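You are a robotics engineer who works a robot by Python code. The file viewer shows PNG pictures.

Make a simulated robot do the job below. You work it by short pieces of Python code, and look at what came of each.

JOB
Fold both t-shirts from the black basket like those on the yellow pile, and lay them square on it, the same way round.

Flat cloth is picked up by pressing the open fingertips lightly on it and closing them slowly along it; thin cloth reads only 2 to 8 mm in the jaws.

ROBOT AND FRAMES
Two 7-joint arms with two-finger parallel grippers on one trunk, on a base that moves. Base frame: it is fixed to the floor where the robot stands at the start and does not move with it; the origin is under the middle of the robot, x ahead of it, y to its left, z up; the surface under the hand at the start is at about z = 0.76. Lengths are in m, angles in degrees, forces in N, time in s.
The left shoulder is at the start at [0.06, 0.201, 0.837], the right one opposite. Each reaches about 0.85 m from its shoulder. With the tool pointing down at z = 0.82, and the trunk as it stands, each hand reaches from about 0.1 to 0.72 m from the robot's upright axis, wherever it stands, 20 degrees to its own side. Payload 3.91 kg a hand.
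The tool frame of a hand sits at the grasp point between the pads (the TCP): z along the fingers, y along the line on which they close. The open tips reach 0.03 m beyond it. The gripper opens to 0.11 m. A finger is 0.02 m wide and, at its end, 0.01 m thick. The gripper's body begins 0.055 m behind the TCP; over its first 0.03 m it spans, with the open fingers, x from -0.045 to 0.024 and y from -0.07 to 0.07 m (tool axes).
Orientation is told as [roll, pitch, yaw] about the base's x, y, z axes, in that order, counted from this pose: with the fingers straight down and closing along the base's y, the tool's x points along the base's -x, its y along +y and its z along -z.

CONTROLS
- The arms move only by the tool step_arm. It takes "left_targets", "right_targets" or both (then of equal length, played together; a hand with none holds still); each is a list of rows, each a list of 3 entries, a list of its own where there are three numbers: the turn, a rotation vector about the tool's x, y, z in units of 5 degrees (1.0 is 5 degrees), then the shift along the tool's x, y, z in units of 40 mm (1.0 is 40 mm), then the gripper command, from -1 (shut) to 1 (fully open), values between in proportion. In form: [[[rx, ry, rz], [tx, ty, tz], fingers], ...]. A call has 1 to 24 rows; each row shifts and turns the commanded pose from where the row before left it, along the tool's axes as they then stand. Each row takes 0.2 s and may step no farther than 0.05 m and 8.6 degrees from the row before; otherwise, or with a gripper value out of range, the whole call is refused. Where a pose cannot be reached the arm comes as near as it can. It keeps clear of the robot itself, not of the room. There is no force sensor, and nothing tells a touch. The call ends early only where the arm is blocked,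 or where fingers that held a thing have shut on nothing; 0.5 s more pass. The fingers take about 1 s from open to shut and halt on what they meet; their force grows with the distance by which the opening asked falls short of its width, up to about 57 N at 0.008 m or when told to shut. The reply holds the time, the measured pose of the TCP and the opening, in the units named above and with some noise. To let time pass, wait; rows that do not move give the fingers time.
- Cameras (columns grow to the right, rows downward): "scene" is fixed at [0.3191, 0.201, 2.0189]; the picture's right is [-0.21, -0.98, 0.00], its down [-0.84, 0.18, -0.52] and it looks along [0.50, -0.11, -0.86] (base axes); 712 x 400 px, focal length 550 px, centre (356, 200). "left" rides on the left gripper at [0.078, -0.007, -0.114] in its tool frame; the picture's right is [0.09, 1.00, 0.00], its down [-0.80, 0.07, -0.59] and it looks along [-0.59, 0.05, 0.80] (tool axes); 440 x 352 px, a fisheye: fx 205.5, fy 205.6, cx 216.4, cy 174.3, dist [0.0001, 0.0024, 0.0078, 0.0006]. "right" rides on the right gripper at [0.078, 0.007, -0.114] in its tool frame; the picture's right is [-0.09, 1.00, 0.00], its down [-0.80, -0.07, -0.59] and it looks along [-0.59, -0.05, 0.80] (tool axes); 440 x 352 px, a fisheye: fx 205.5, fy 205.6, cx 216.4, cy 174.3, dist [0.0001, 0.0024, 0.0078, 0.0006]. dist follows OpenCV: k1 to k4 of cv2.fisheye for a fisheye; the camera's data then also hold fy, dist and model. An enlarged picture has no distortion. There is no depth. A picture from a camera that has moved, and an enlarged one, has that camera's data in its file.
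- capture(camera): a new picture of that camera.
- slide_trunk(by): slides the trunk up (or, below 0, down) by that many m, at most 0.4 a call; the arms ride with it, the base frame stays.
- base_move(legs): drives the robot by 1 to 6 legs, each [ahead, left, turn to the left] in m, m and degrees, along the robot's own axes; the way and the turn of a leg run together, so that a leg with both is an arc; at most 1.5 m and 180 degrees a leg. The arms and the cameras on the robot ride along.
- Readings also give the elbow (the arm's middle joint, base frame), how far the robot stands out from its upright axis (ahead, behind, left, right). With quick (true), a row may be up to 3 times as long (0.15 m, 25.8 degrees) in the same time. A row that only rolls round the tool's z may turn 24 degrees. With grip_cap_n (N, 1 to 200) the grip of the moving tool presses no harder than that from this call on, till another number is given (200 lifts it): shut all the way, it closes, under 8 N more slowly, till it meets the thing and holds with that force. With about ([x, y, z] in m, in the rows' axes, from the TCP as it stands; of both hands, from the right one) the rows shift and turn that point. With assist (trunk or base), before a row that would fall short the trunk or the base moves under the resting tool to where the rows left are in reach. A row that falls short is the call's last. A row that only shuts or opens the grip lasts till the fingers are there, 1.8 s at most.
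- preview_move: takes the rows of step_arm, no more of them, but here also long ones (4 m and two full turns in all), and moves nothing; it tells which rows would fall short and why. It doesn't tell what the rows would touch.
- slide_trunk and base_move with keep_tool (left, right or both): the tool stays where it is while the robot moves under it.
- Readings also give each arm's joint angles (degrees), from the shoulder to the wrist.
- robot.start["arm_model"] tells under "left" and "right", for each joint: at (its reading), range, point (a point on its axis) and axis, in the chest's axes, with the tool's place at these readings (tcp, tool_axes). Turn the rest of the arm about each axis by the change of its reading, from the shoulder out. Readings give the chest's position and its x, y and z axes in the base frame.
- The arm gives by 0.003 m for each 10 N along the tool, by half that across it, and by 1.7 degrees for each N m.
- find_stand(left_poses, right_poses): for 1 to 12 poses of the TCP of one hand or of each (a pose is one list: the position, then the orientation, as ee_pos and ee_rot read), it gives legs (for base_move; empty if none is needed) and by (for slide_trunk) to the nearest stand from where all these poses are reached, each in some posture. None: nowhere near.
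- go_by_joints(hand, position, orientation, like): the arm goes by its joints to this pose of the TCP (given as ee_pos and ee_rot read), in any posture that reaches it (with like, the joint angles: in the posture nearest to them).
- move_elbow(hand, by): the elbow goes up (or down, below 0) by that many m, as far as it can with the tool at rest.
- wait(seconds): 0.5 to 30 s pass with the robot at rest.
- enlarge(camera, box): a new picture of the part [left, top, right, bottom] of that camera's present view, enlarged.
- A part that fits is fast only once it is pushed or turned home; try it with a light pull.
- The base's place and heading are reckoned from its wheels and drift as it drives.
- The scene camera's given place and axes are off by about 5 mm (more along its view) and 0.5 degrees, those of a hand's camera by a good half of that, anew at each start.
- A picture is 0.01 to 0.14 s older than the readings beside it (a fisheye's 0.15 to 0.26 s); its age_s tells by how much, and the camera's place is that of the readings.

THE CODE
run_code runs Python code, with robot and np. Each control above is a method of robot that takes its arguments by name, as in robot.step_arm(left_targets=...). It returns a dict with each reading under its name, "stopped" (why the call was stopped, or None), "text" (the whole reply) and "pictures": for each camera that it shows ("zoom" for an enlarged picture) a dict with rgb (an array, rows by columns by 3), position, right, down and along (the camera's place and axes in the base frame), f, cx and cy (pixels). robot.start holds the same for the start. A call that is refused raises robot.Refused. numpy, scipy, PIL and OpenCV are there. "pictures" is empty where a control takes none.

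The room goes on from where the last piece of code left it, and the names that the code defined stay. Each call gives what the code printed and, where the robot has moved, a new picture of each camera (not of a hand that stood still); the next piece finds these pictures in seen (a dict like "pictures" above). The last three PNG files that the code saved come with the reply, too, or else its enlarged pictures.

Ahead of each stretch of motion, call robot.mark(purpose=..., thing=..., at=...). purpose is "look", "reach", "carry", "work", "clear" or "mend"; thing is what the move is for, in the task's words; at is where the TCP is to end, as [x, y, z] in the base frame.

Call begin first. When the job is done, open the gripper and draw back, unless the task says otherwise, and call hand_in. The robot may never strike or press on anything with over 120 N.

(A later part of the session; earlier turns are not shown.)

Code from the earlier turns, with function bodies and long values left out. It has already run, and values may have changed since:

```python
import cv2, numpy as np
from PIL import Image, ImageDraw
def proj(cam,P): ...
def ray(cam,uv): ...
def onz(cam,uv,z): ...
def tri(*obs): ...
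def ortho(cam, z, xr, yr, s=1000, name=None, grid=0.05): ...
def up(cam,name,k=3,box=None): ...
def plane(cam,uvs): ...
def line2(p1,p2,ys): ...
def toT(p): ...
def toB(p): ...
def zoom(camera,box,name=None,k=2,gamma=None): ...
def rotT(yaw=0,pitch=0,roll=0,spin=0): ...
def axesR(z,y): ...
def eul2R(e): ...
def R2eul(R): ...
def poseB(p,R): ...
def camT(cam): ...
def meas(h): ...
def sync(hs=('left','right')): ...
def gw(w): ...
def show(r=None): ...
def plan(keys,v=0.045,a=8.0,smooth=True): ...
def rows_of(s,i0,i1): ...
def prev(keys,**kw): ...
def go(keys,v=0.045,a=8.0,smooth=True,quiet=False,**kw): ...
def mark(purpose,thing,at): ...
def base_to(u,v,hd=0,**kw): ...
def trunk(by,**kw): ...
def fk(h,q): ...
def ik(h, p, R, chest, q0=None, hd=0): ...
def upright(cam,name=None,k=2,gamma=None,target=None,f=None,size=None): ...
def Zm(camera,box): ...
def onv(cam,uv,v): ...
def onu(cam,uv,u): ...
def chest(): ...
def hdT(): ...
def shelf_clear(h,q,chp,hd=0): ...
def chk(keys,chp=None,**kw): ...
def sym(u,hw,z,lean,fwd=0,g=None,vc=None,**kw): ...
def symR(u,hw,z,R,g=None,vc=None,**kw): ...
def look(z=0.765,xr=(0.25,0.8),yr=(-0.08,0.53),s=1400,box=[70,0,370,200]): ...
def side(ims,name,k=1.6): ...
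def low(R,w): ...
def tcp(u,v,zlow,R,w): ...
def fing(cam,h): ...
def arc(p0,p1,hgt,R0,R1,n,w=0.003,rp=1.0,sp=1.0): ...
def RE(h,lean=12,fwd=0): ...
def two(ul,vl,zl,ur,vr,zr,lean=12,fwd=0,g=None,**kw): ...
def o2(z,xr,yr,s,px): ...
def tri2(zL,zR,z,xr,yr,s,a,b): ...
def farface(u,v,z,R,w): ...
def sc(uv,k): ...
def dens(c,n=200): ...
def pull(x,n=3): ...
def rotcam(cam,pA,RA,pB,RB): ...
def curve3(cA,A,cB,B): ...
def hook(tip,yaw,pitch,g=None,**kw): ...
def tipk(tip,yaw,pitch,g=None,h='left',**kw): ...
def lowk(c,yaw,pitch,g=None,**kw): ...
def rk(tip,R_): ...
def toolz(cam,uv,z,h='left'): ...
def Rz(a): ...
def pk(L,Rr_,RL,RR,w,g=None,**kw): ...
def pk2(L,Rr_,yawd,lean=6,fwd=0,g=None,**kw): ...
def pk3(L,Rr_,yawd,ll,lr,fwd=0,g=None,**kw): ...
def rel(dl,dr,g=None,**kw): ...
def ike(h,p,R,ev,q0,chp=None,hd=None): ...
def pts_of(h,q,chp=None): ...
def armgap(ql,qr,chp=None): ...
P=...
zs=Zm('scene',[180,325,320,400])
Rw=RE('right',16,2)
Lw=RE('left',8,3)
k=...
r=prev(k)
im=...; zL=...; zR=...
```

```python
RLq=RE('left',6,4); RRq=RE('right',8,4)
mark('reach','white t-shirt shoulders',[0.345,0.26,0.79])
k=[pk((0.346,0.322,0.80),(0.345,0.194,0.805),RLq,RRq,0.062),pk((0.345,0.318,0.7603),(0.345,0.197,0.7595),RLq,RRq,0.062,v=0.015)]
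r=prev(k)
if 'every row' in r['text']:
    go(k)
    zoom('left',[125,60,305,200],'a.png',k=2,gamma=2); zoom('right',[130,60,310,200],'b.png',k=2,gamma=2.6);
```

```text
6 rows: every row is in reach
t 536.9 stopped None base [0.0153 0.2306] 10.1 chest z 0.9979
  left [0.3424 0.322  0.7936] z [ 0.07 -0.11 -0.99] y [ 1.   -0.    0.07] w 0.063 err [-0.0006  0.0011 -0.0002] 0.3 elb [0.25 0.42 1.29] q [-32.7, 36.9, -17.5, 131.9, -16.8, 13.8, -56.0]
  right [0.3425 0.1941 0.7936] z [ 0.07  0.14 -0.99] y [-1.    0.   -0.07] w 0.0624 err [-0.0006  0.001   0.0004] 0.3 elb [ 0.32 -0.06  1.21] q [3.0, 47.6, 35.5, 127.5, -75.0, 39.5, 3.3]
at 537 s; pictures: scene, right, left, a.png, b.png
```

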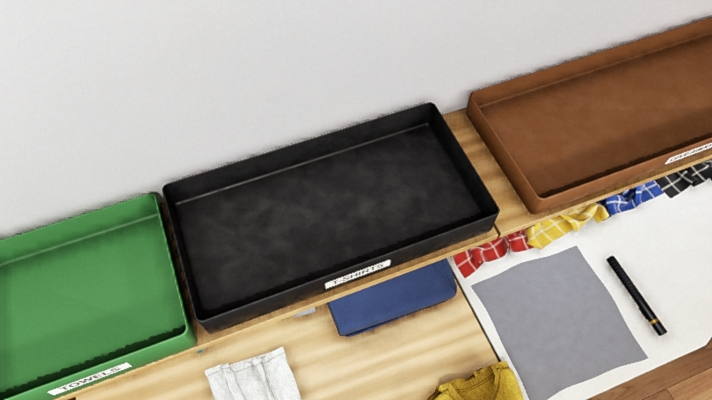

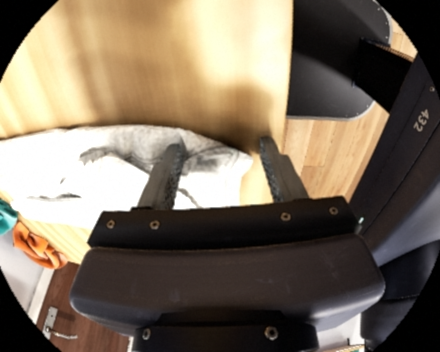

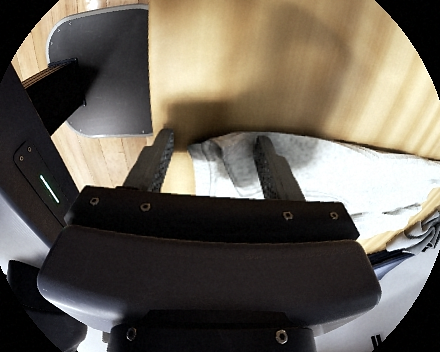

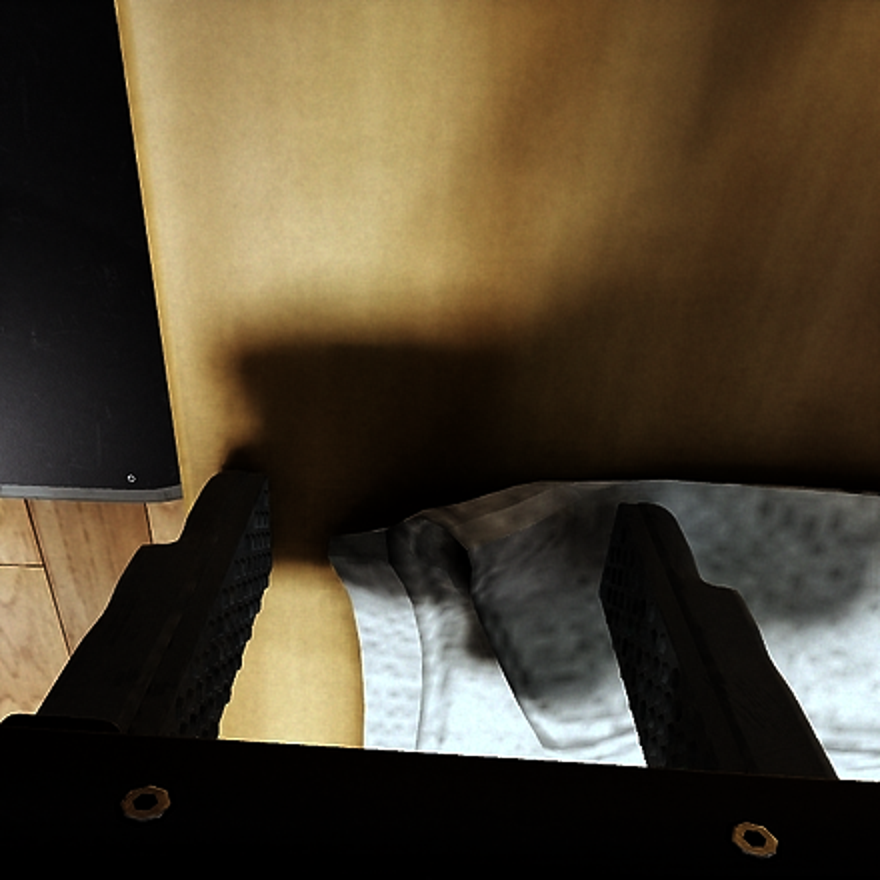

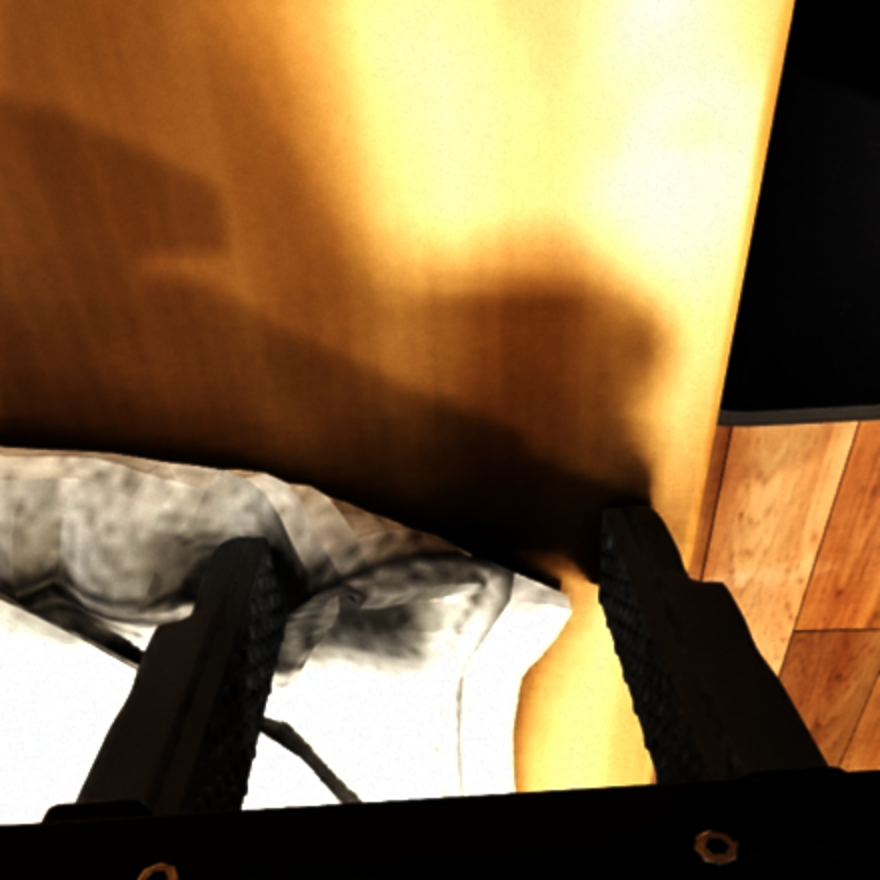

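```python
RLq2=RE('left',6,3); RRq2=RE('right',8,3)
k=[pk((0.348,0.318,0.7600),(0.347,0.199,0.7592),RLq2,RRq2,0.032,gw(0.032),n=4),
   pk((0.350,0.318,0.7600),(0.349,0.200,0.7592),RLq2,RRq2,0.006,-1,n=4),
   pk((0.350,0.318,0.7600),(0.349,0.200,0.7592),RLq2,RRq2,0.006,-1,n=2)]
go(k,smooth=False)
zoom('left',[125,60,305,200],'a.png',k=2,gamma=2); zoom('right',[130,60,310,200],'b.png',k=2,gamma=2.6);
```

```text
t 540.1 stopped None base [0.0152 0.2307] 10.1 chest z 0.9977
  left [0.3483 0.3214 0.7932] z [ 0.05 -0.11 -0.99] y [ 1.   -0.    0.05] w 0.0043 err [-0.0002  0.0005  0.0018] 0.3 elb [0.25 0.42 1.29] q [-31.1, 37.3, -16.2, 130.1, -16.5, 15.8, -56.8]
  right [0.3474 0.1971 0.794 ] z [ 0.06  0.14 -0.99] y [-1.    0.   -0.06] w 0.0035 err [-0.0002  0.001   0.0032] 0.3 elb [ 0.33 -0.06  1.2 ] q [3.3, 48.3, 36.0, 125.9, -73.2, 40.3, 1.1]
at 540 s; pictures: scene, right, left, a.png, b.png
```

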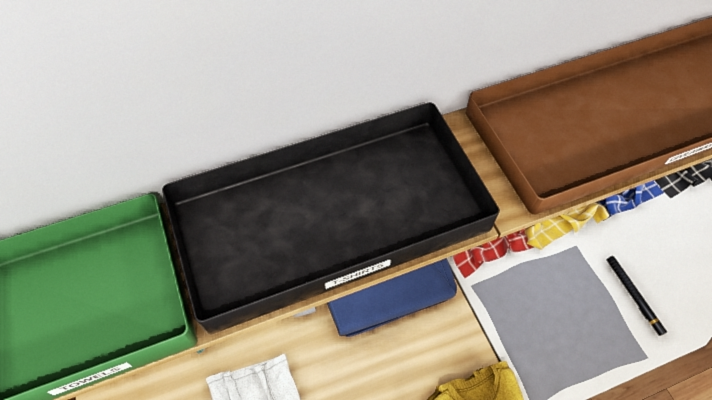

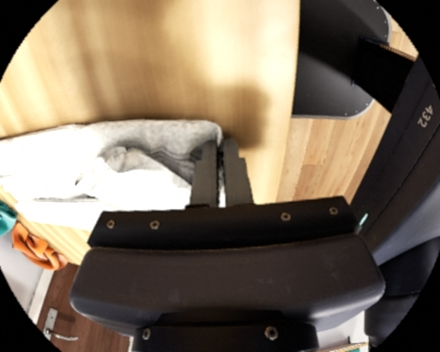

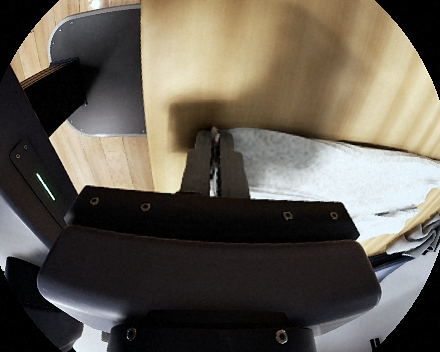

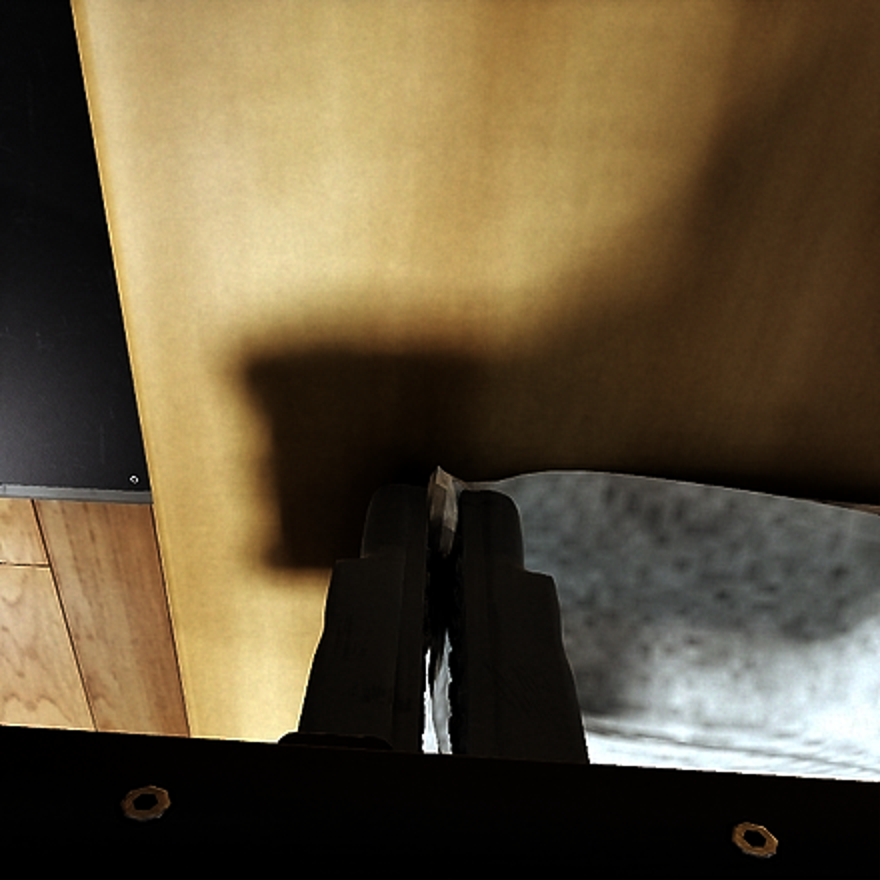

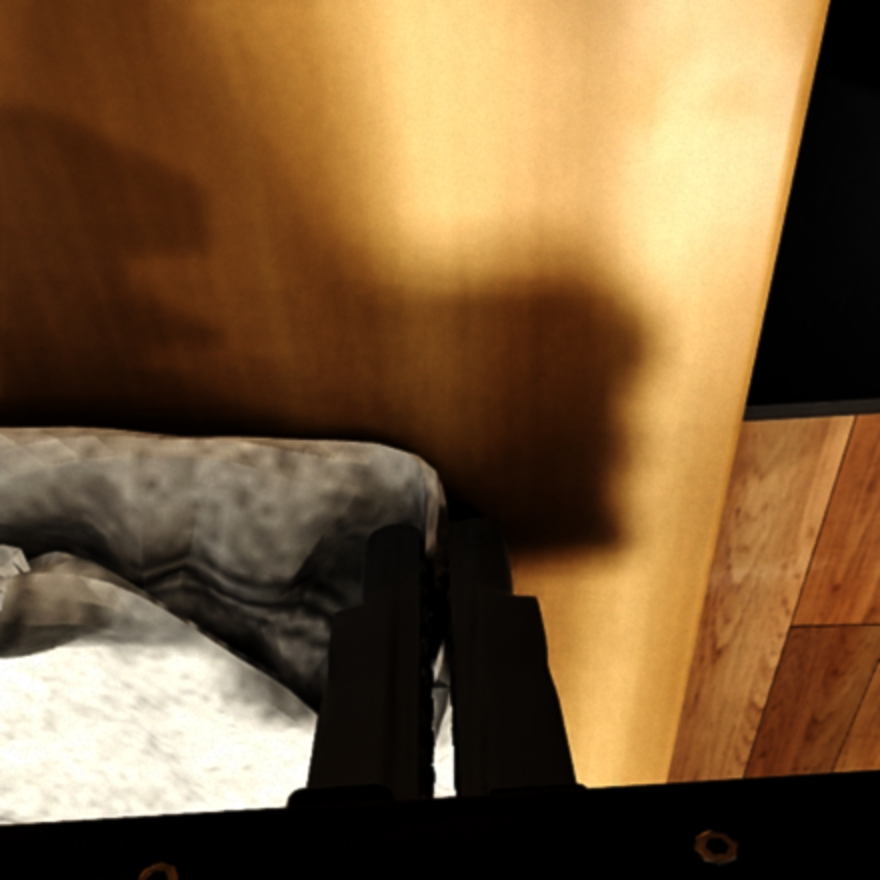

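```python
mark('work','white t-shirt, fold it in half, shoulders to hem',[0.655,0.255,0.81])
RLq3=RE('left',6,2); RRq3=RE('right',8,2)
k=[pk((0.353,0.318,0.80),(0.352,0.199,0.80),RLq2,RRq2,0.004),pk((0.375,0.317,0.86),(0.374,0.198,0.86),RLq3,RRq3,0.004),pk((0.42,0.316,0.905),(0.419,0.197,0.905),RLq3,RRq3,0.004)]
r=prev(k,v=0.025)
if 'every row' in r['text']:
    go(k,v=0.025)
    zs=Zm('scene',[180,325,340,400]); im=np.array(ortho(zs,0.768,(0.63,0.79),(0.12,0.37),3500,None,0.02)); Image.fromarray((255*(im/255.)**2.2).astype(np.uint8)).save('c.png')
    zoom('left',[150,60,430,240],'a.png',k=2,gamma=2); zoom('right',[10,60,290,240],'b.png',k=2,gamma=2.6);
```

```text
8 rows: every row is in reach
t 542.2 stopped None base [0.0153 0.2306] 10.1 chest z 0.9975
  left [0.4184 0.3197 0.9355] z [ 0.03 -0.11 -0.99] y [ 1.   -0.01  0.03] w 0.0043 err [-0.0006  0.0007 -0.0007] 0.4 elb [0.19 0.47 1.31] q [-30.5, 22.5, -11.4, 109.9, -11.9, 51.6, -63.0]
  right [0.4176 0.1935 0.9371] z [ 0.03  0.14 -0.99] y [-1.    0.   -0.03] w 0.0035 err [-0.0005  0.0004  0.0007] 0.3 elb [ 0.28 -0.1   1.24] q [10.7, 37.6, 52.8, 106.7, -45.4, 64.0, -27.1]
at 543 s; pictures: scene, right, left, c.png, a.png, b.png
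```

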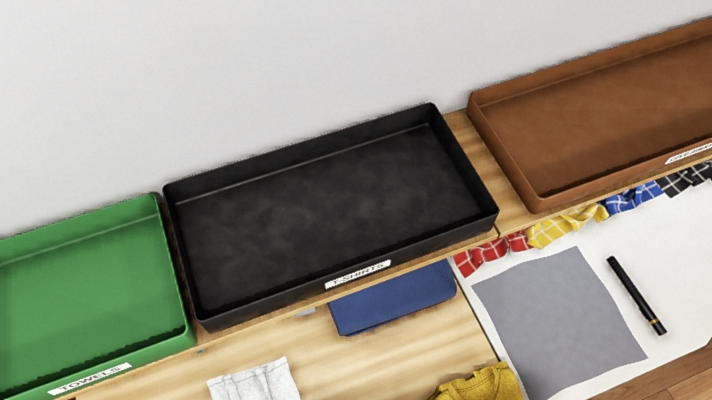

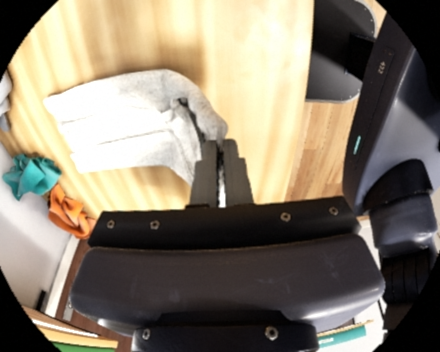

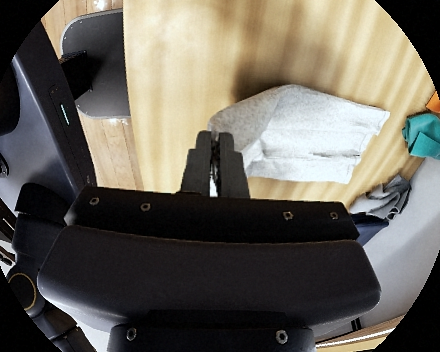

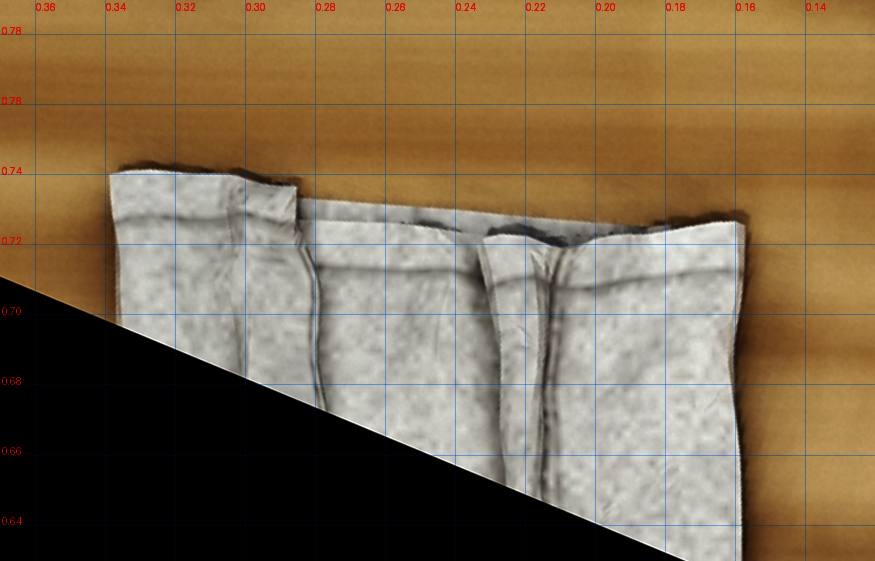

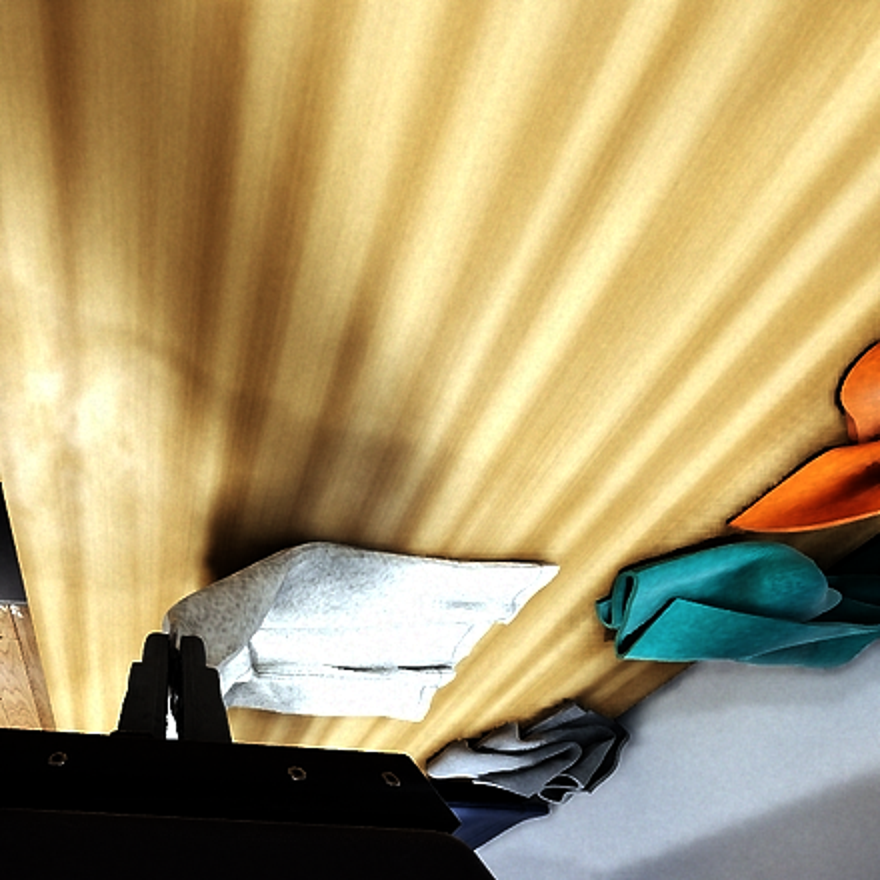

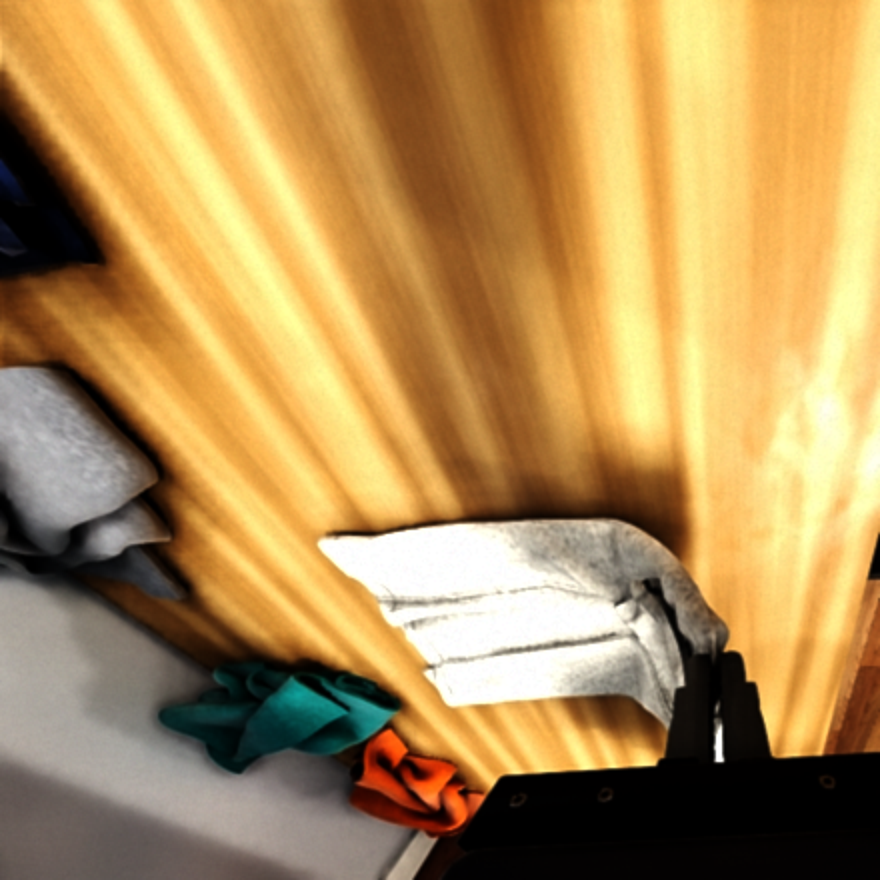

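```python
def sh(u,z,fwd,g=None,w=0.004,du=0.003,dv=0.0,**kw): return pk((u+du,0.318+dv,z),(u-du,0.199+dv,z),RE('left',7,fwd),RE('right',8,fwd),w,g,**kw)
k=[sh(0.50,0.918,3,du=0.001),sh(0.57,0.903,5),sh(0.628,0.862,7),sh(0.668,0.818,7,v=0.03),sh(0.686,0.781,5,dv=0.001,v=0.02)]
r=prev(k,v=0.035); chk(k)
if 'every row' in r['text']:
    go(k,v=0.035)
    zs=Zm('scene',[170,320,340,400]); im=np.array(ortho(zs,0.775,(0.63,0.79),(0.10,0.39),3200,None,0.02)); Image.fromarray((255*(im/255.)**2.2).astype(np.uint8)).save('c.png')
    zoom('left',[20,60,300,240],'a.png',k=2,gamma=2); zoom('right',[140,60,420,240],'b.png',k=2,gamma=2.6);
```

```text
14 rows: every row is in reach
left rows 11 shelf clear 0.053 ik err 0 0 q end [-11.  69.  -9.  46.  -6.  62. -80.] elb/wrist [[0.39, 0.41, 1.13], [0.67, 0.35, 1.02]]
right rows 11 shelf clear 0.056 ik err 0 0 q end [  0.  78.  42.  43. -58.  72. -58.] elb/wrist [[0.41, -0.0, 1.07], [0.66, 0.17, 1.02]]
t 546.5 stopped None base [0.0153 0.2306] 10.1 chest z 0.9969
  left [0.6862 0.3231 0.8103] z [ 0.09 -0.12 -0.99] y [ 1.   -0.    0.09] w 0.0043 err [-0.0004  0.0007 -0.0024] 0.2 elb [0.38 0.41 1.13] q [-11.1, 68.6, -8.5, 47.2, -6.3, 61.3, -80.1]
  right [0.6805 0.1964 0.8131] z [ 0.09  0.14 -0.99] y [-1.    0.   -0.09] w 0.0035 err [-0.      0.0003  0.0002] 0.1 elb [ 0.4  -0.    1.07] q [0.2, 76.5, 40.9, 44.4, -56.5, 71.4, -57.6]
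at 547 s; pictures: scene, right, left, c.png, a.png, b.png
```

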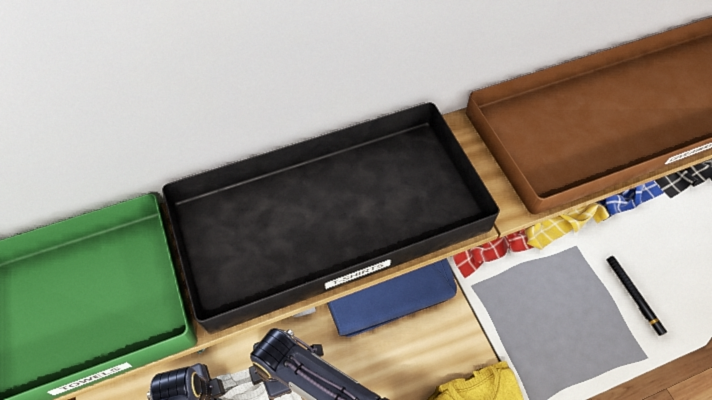

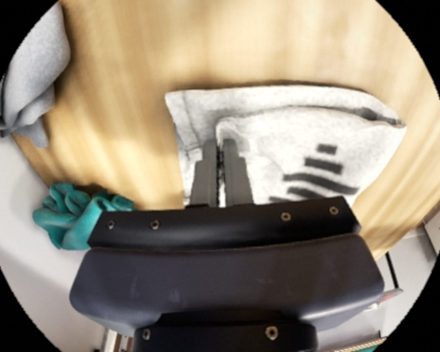

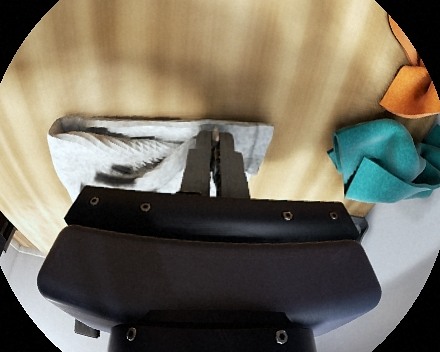

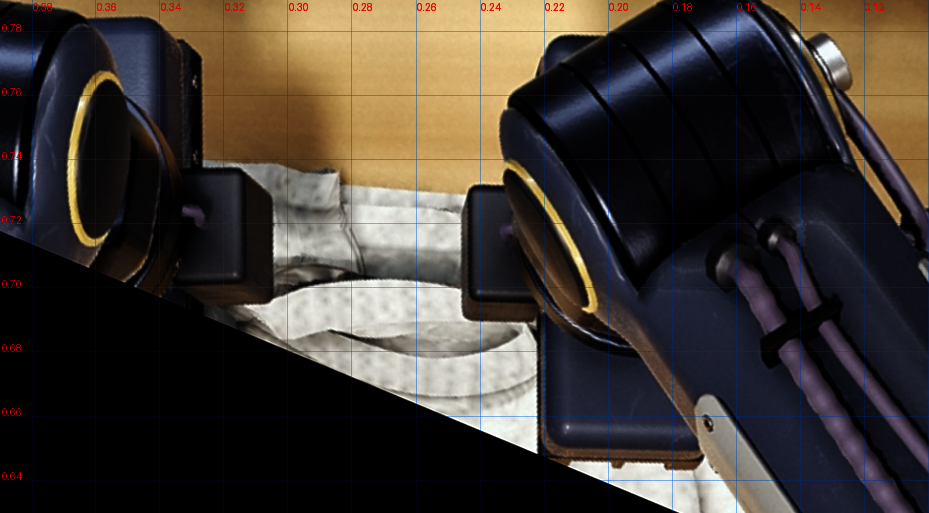

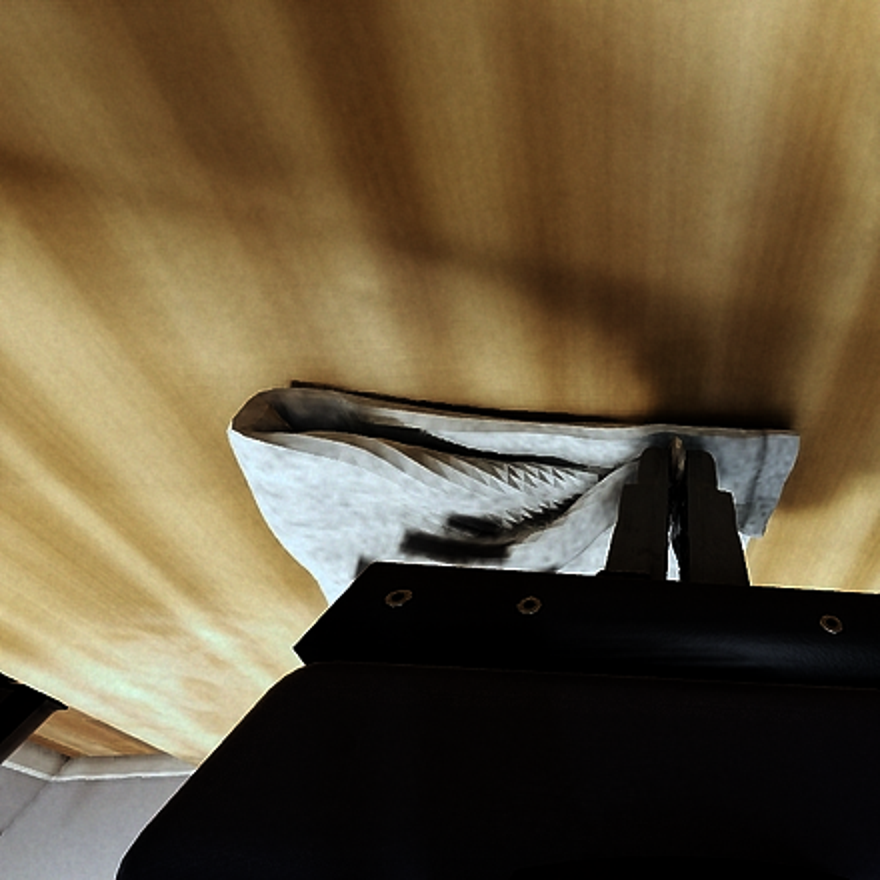

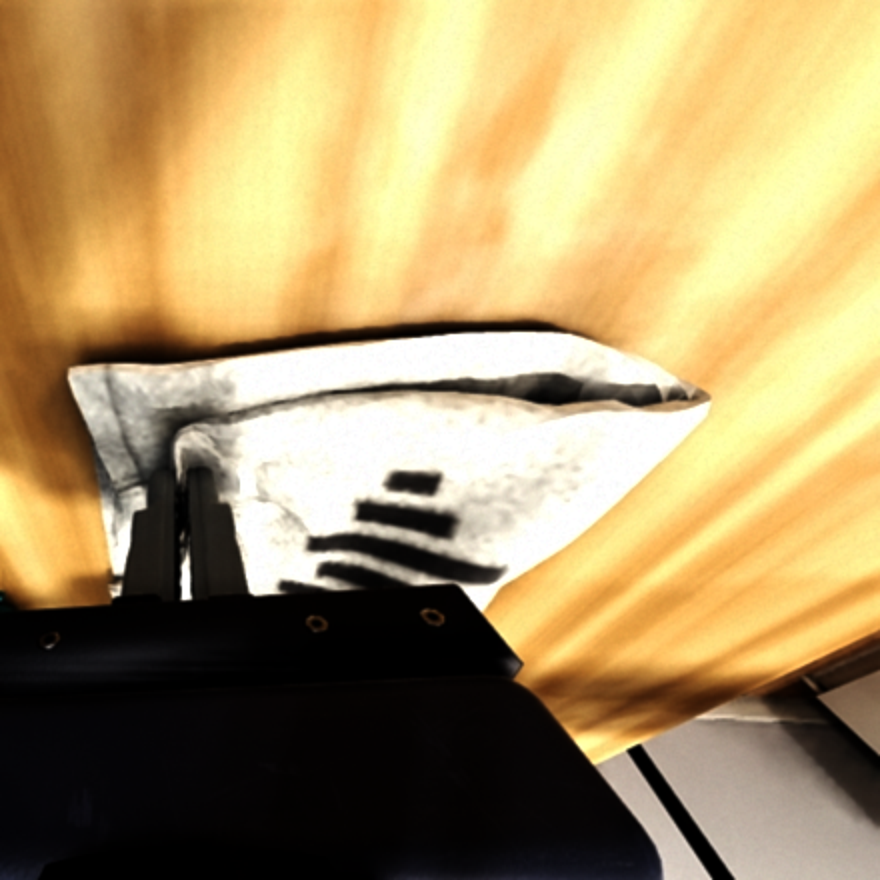

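```python
zL=Zm('left',[20,60,300,240]); zR=Zm('right',[140,60,420,240])
a=np.array(ortho(zL,0.778,(0.46,0.76),(0.22,0.38),3000,None,0.02)); b=np.array(ortho(zR,0.778,(0.46,0.76),(0.12,0.28),3000,None,0.02))
Image.fromarray(np.hstack([(255*(a/255.)**2).astype(np.uint8),(255*(b/255.)**2.8).astype(np.uint8)])).save('a.png')
zoom('left',[70,100,230,200],'b.png',k=2,gamma=2);
```

```text
at 548 s; pictures: a.png, b.png
```

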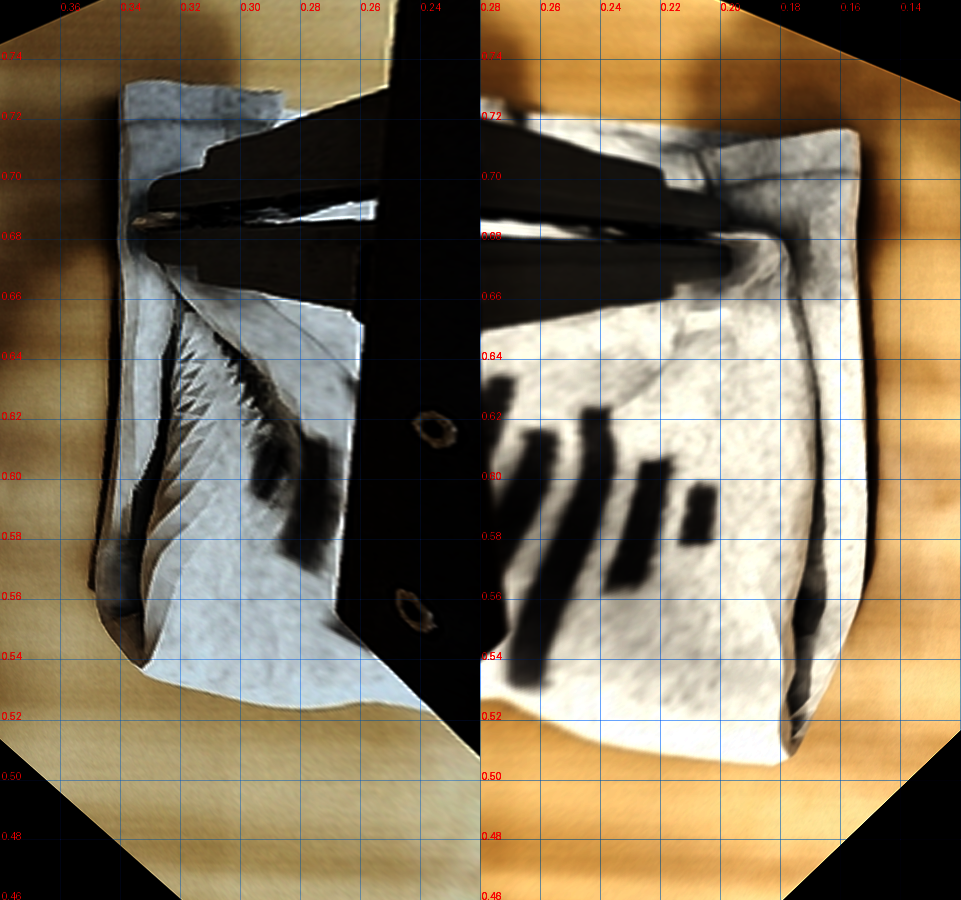

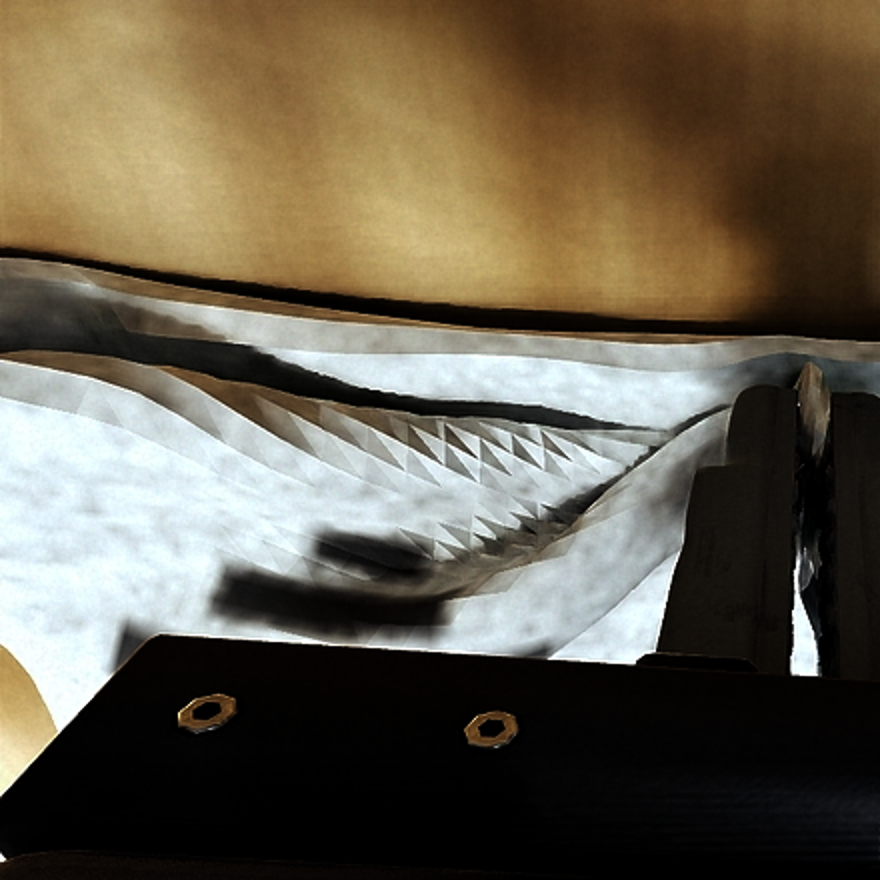

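```python
mark('clear','white t-shirt shoulders',[0.50,0.25,0.97])
def sh2(u,z,fwd,g=None,w=0.004,hw=0.0,**kw): return pk((u+0.001,0.320+hw,z+0.0015),(u-0.002,0.198-hw,z),RE('left',7,fwd),RE('right',8,fwd),w,g,**kw)
k=[sh2(0.686,0.777,6,n=1),sh2(0.692,0.775,8,gw(0.02),0.02,n=3),sh2(0.715,0.775,12,gw(0.024),0.024,n=2),sh2(0.745,0.777,17,None,0.024,n=3),
   sh2(0.745,0.812,22,gw(0.03),0.03),sh2(0.66,0.85,22,gw(0.04),0.04,hw=0.01),
   dict(left=([0.50,0.37,0.95],Rz(0)@RE('left',4,8),gw(0.05)),right=([0.50,0.125,0.95],RE('right',4,8),gw(0.05)))]
r=prev(k); chk(k)
```

```text
17 rows: every row is in reach
left rows 17 shelf clear 0.055 ik err 0 0 q end [-26.  26. -16.  98. -13.  52. -73.] elb/wrist [[0.21, 0.47, 1.3], [0.47, 0.38, 1.15]]
right rows 17 shelf clear 0.057 ik err 0 0 q end [ 14.  37.  47.  97. -49.  67. -41.] elb/wrist [[0.27, -0.11, 1.23], [0.47, 0.11, 1.15]]
at 548 s; pictures: scene
```

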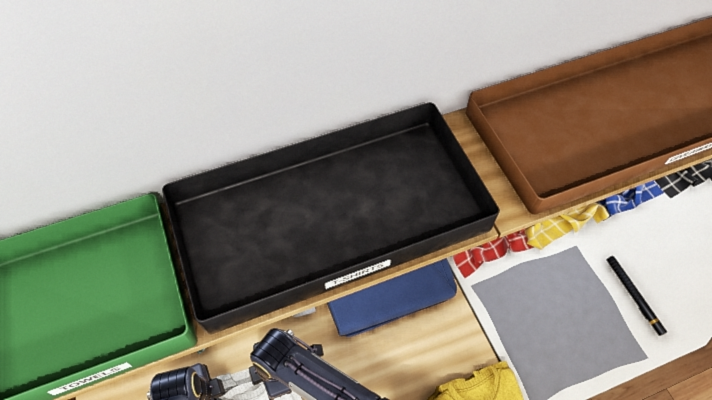

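```python
k=[sh2(0.686,0.777,8,n=1),sh2(0.692,0.775,11,gw(0.02),0.02,n=3),sh2(0.715,0.775,16,gw(0.024),0.024,n=2),sh2(0.745,0.777,22,None,0.024,n=3),
   sh2(0.742,0.812,28,gw(0.03),0.03),sh2(0.65,0.845,24,gw(0.04),0.04,hw=0.01),
   dict(left=([0.50,0.37,0.95],RE('left',4,8),gw(0.05)),right=([0.50,0.125,0.95],RE('right',4,8),gw(0.05)))]
o=plan(k)
for h in ('left','right'):
    q=None; c=[]
    for p,R in zip(*o[h][:2]):
        q=ik(h,p,R,chest(),q,hdT())[0]; c.append(shelf_clear(h,q,chest(),hdT()))
    print(h,c)
r=prev(k)
if 'every row' in r['text'] and min(c[1:])>0.06:
    go(k)
    zL=Zm('left',[120,20,400,200]); zR=Zm('right',[40,20,320,200]); zs=Zm('scene',[170,320,340,400])
    a=np.array(ortho(zL,0.778,(0.46,0.78),(0.12,0.38),2200,None,0.02)); b=np.array(ortho(zR,0.778,(0.46,0.78),(0.12,0.38),2200,None,0.02))
    Image.fromarray(np.hstack([(255*(a/255.)**2).astype(np.uint8),(255*(b/255.)**2.8).astype(np.uint8)])).save('a.png')
    im=np.array(ortho(zs,0.775,(0.63,0.79),(0.10,0.39),3200,None,0.02)); Image.fromarray((255*(im/255.)**2.2).astype(np.uint8)).save('c.png')
```

```text
left [0.066, 0.072, 0.069, 0.075, 0.075, 0.075, 0.075, 0.078, 0.082, 0.073, 0.078, 0.086, 0.101, 0.121, 0.139, 0.158, 0.182, 0.205]
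right [0.065, 0.072, 0.078, 0.078, 0.082, 0.082, 0.078, 0.083, 0.079, 0.071, 0.077, 0.09, 0.108, 0.126, 0.145, 0.16, 0.18, 0.208]
17 rows: every row is in reach
t 551.7 stopped None base [0.0153 0.2306] 10.1 chest z 0.9971
  left [0.4991 0.371  0.9479] z [ 0.14 -0.07 -0.99] y [0.99 0.   0.14] w 0.0503 err [-0.0009  0.001  -0.0021] 0.3 elb [0.21 0.47 1.3 ] q [-26.4, 26.2, -17.2, 98.8, -12.4, 51.4, -72.9]
  right [0.4998 0.1248 0.9501] z [ 0.14  0.07 -0.99] y [-0.99 -0.   -0.14] w 0.0509 err [-0.0002 -0.0002  0.0001] 0.1 elb [ 0.27 -0.11  1.24] q [14.6, 36.6, 47.7, 96.7, -49.3, 66.6, -40.5]
at 552 s; pictures: scene, right, left, a.png, c.png
```

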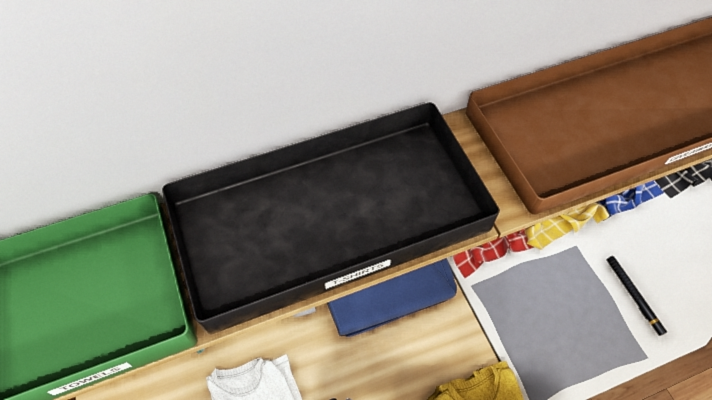

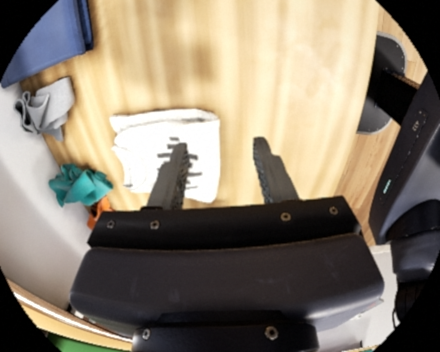

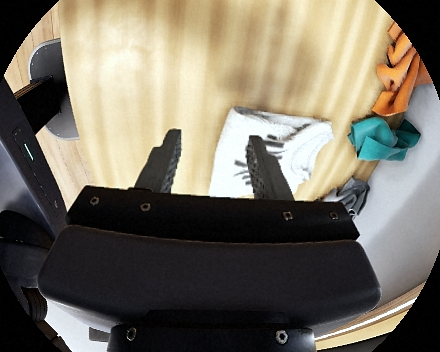

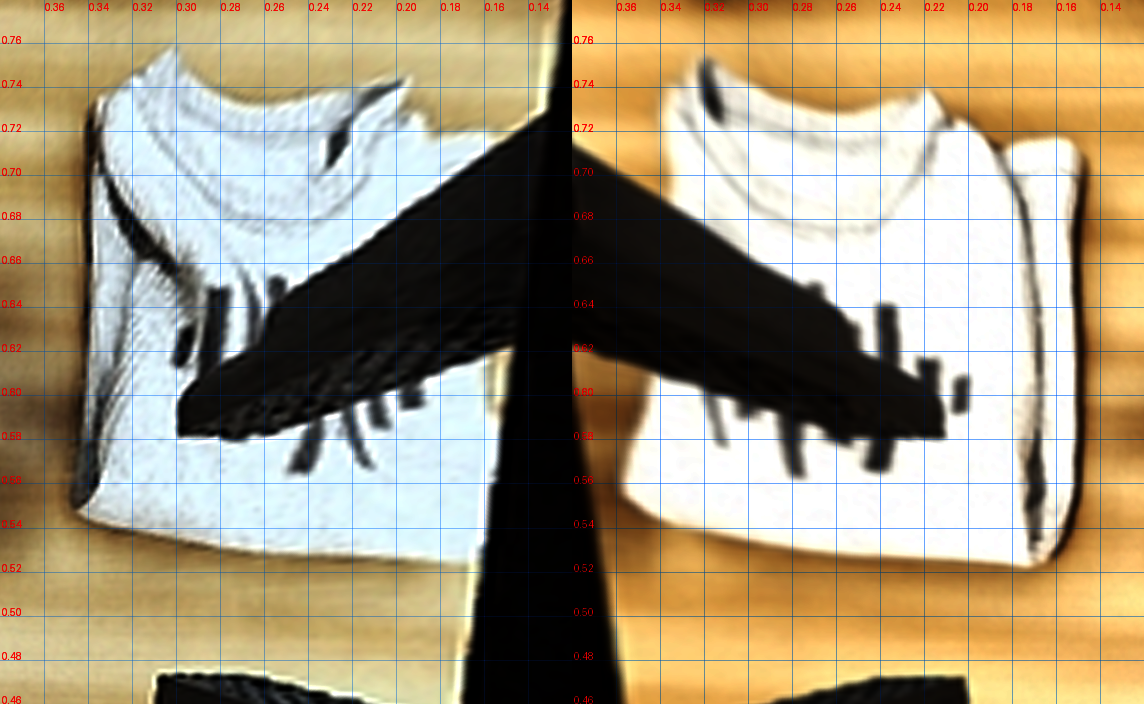

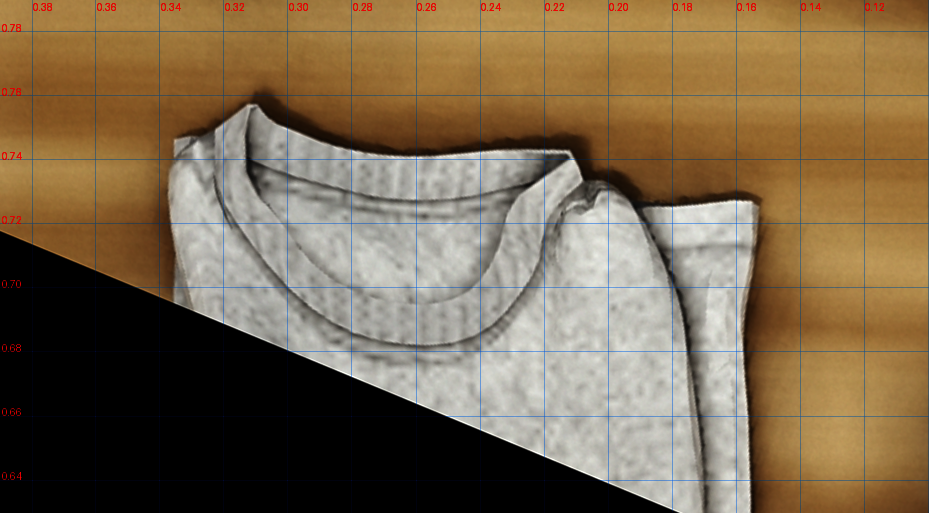

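```python
zL=Zm('left',[205,90,345,210]); zR=Zm('right',[100,90,235,210])
Image.fromarray((255*(zL['rgb']/255.)**2.2).astype(np.uint8)).resize((880,880),Image.BICUBIC).save('a.png')
Image.fromarray((255*(zR['rgb']/255.)**3.2).astype(np.uint8)).resize((880,880),Image.BICUBIC).save('b.png')
```

```text
at 552 s; pictures: a.png, b.png
```

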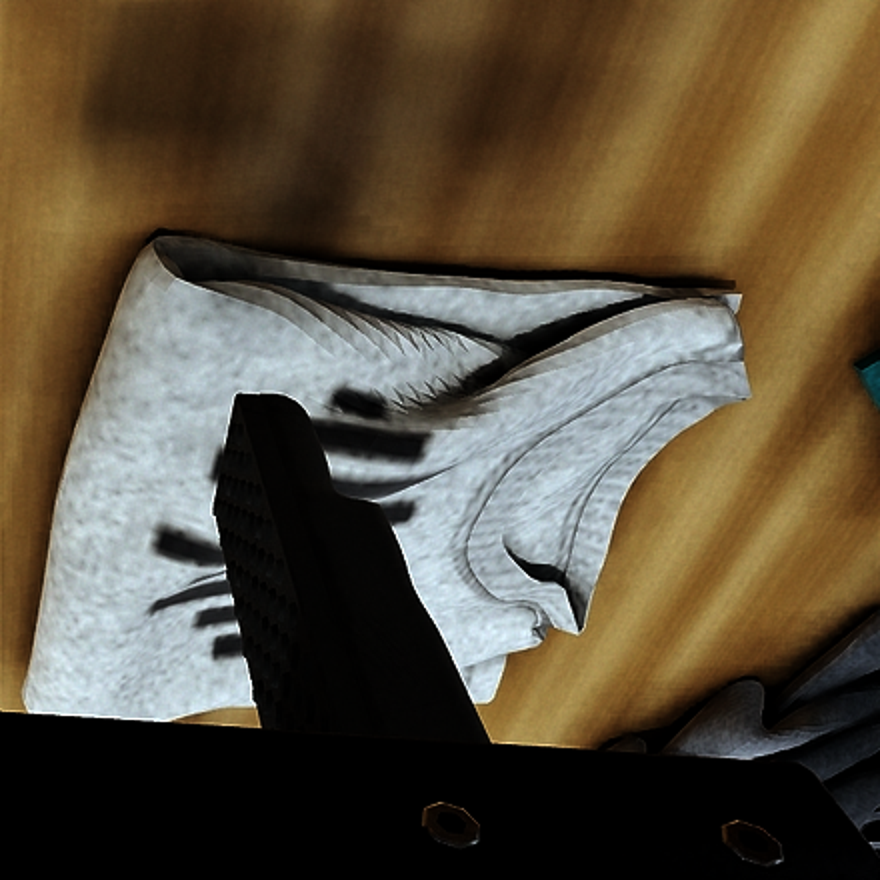

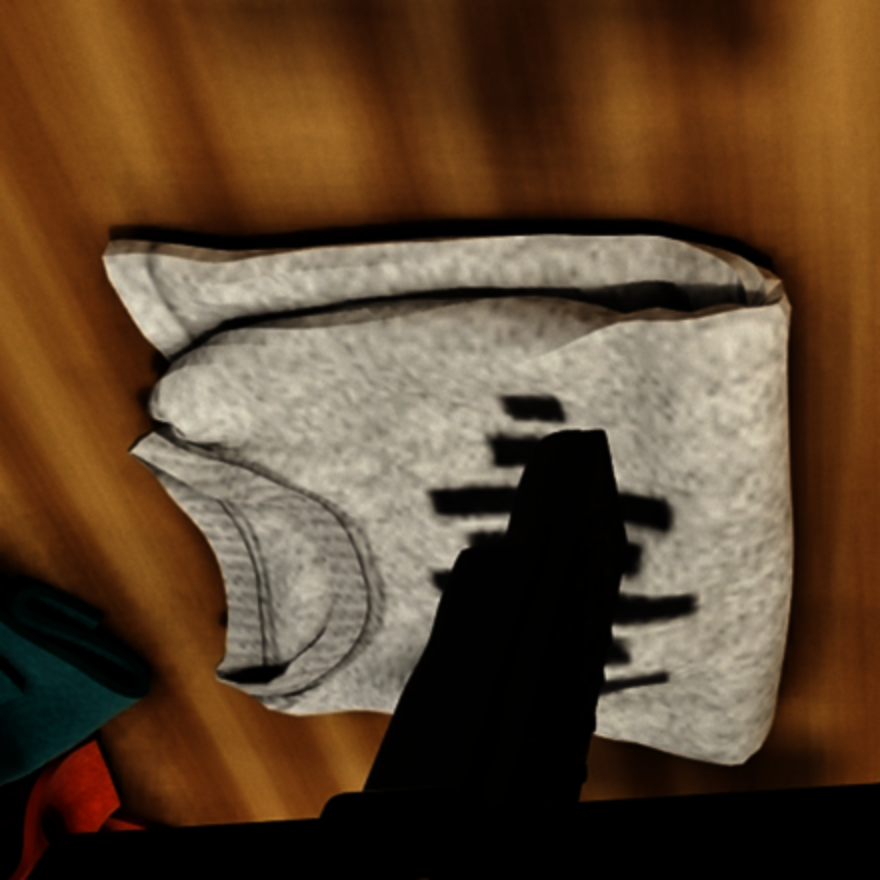

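```python
RLc=RE('left',9,8); RRc=RE('right',9,12)
mark('reach','folded white t-shirt, corners of the fold',[0.535,0.255,0.79])
k=[pk((0.560,0.326,0.80),(0.530,0.184,0.80),RLc,RRc,0.06),pk((0.561,0.322,0.7605),(0.530,0.187,0.7595),RLc,RRc,0.06,v=0.015)]
for kk,z in zip(k,(0.80,0.7605)):
    kk['left']=(tcp(0.562,0.323,z,RLc,0.08),RLc,gw(0.08))
for kk,z in zip(k,(0.80,0.7597)):
    kk['right']=(tcp(0.531,0.187,z,RRc,0.048),RRc,gw(0.048))
r=prev(k)
if 'every row' in r['text']:
    go(k)
    zL=Zm('left',[100,50,400,220]); zR=Zm('right',[40,50,320,220])
    Image.fromarray((255*(zL['rgb']/255.)**2).astype(np.uint8)).resize((880,880),Image.BICUBIC).save('a.png')
    Image.fromarray((255*(zR['rgb']/255.)**2.8).astype(np.uint8)).resize((880,880),Image.BICUBIC).save('b.png')
    im=np.array(ortho(zL,0.772,(0.48,0.78),(0.26,0.38),3000,None,0.02)); Image.fromarray((255*(im/255.)**2).astype(np.uint8)).save('c.png')
```

```text
6 rows: every row is in reach
t 553.3 stopped None base [0.0153 0.2306] 10.1 chest z 0.9976
  left [0.5579 0.328  0.7976] z [ 0.13 -0.16 -0.98] y [ 0.99 -0.    0.13] w 0.0798 err [-0.0003  0.0006 -0.0005] 0.4 elb [0.33 0.43 1.23] q [-16.3, 50.4, -12.0, 90.5, -4.9, 33.8, -79.2]
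  right [0.525  0.1824 0.7975] z [ 0.21  0.16 -0.97] y [-0.98 -0.   -0.21] w 0.0479 err [-0.0003 -0.0002  0.0006] 0.2 elb [ 0.35 -0.08  1.16] q [8.2, 55.4, 34.4, 98.6, -68.9, 44.0, -25.4]
at 553 s; pictures: scene, right, left, a.png, b.png, c.png
```

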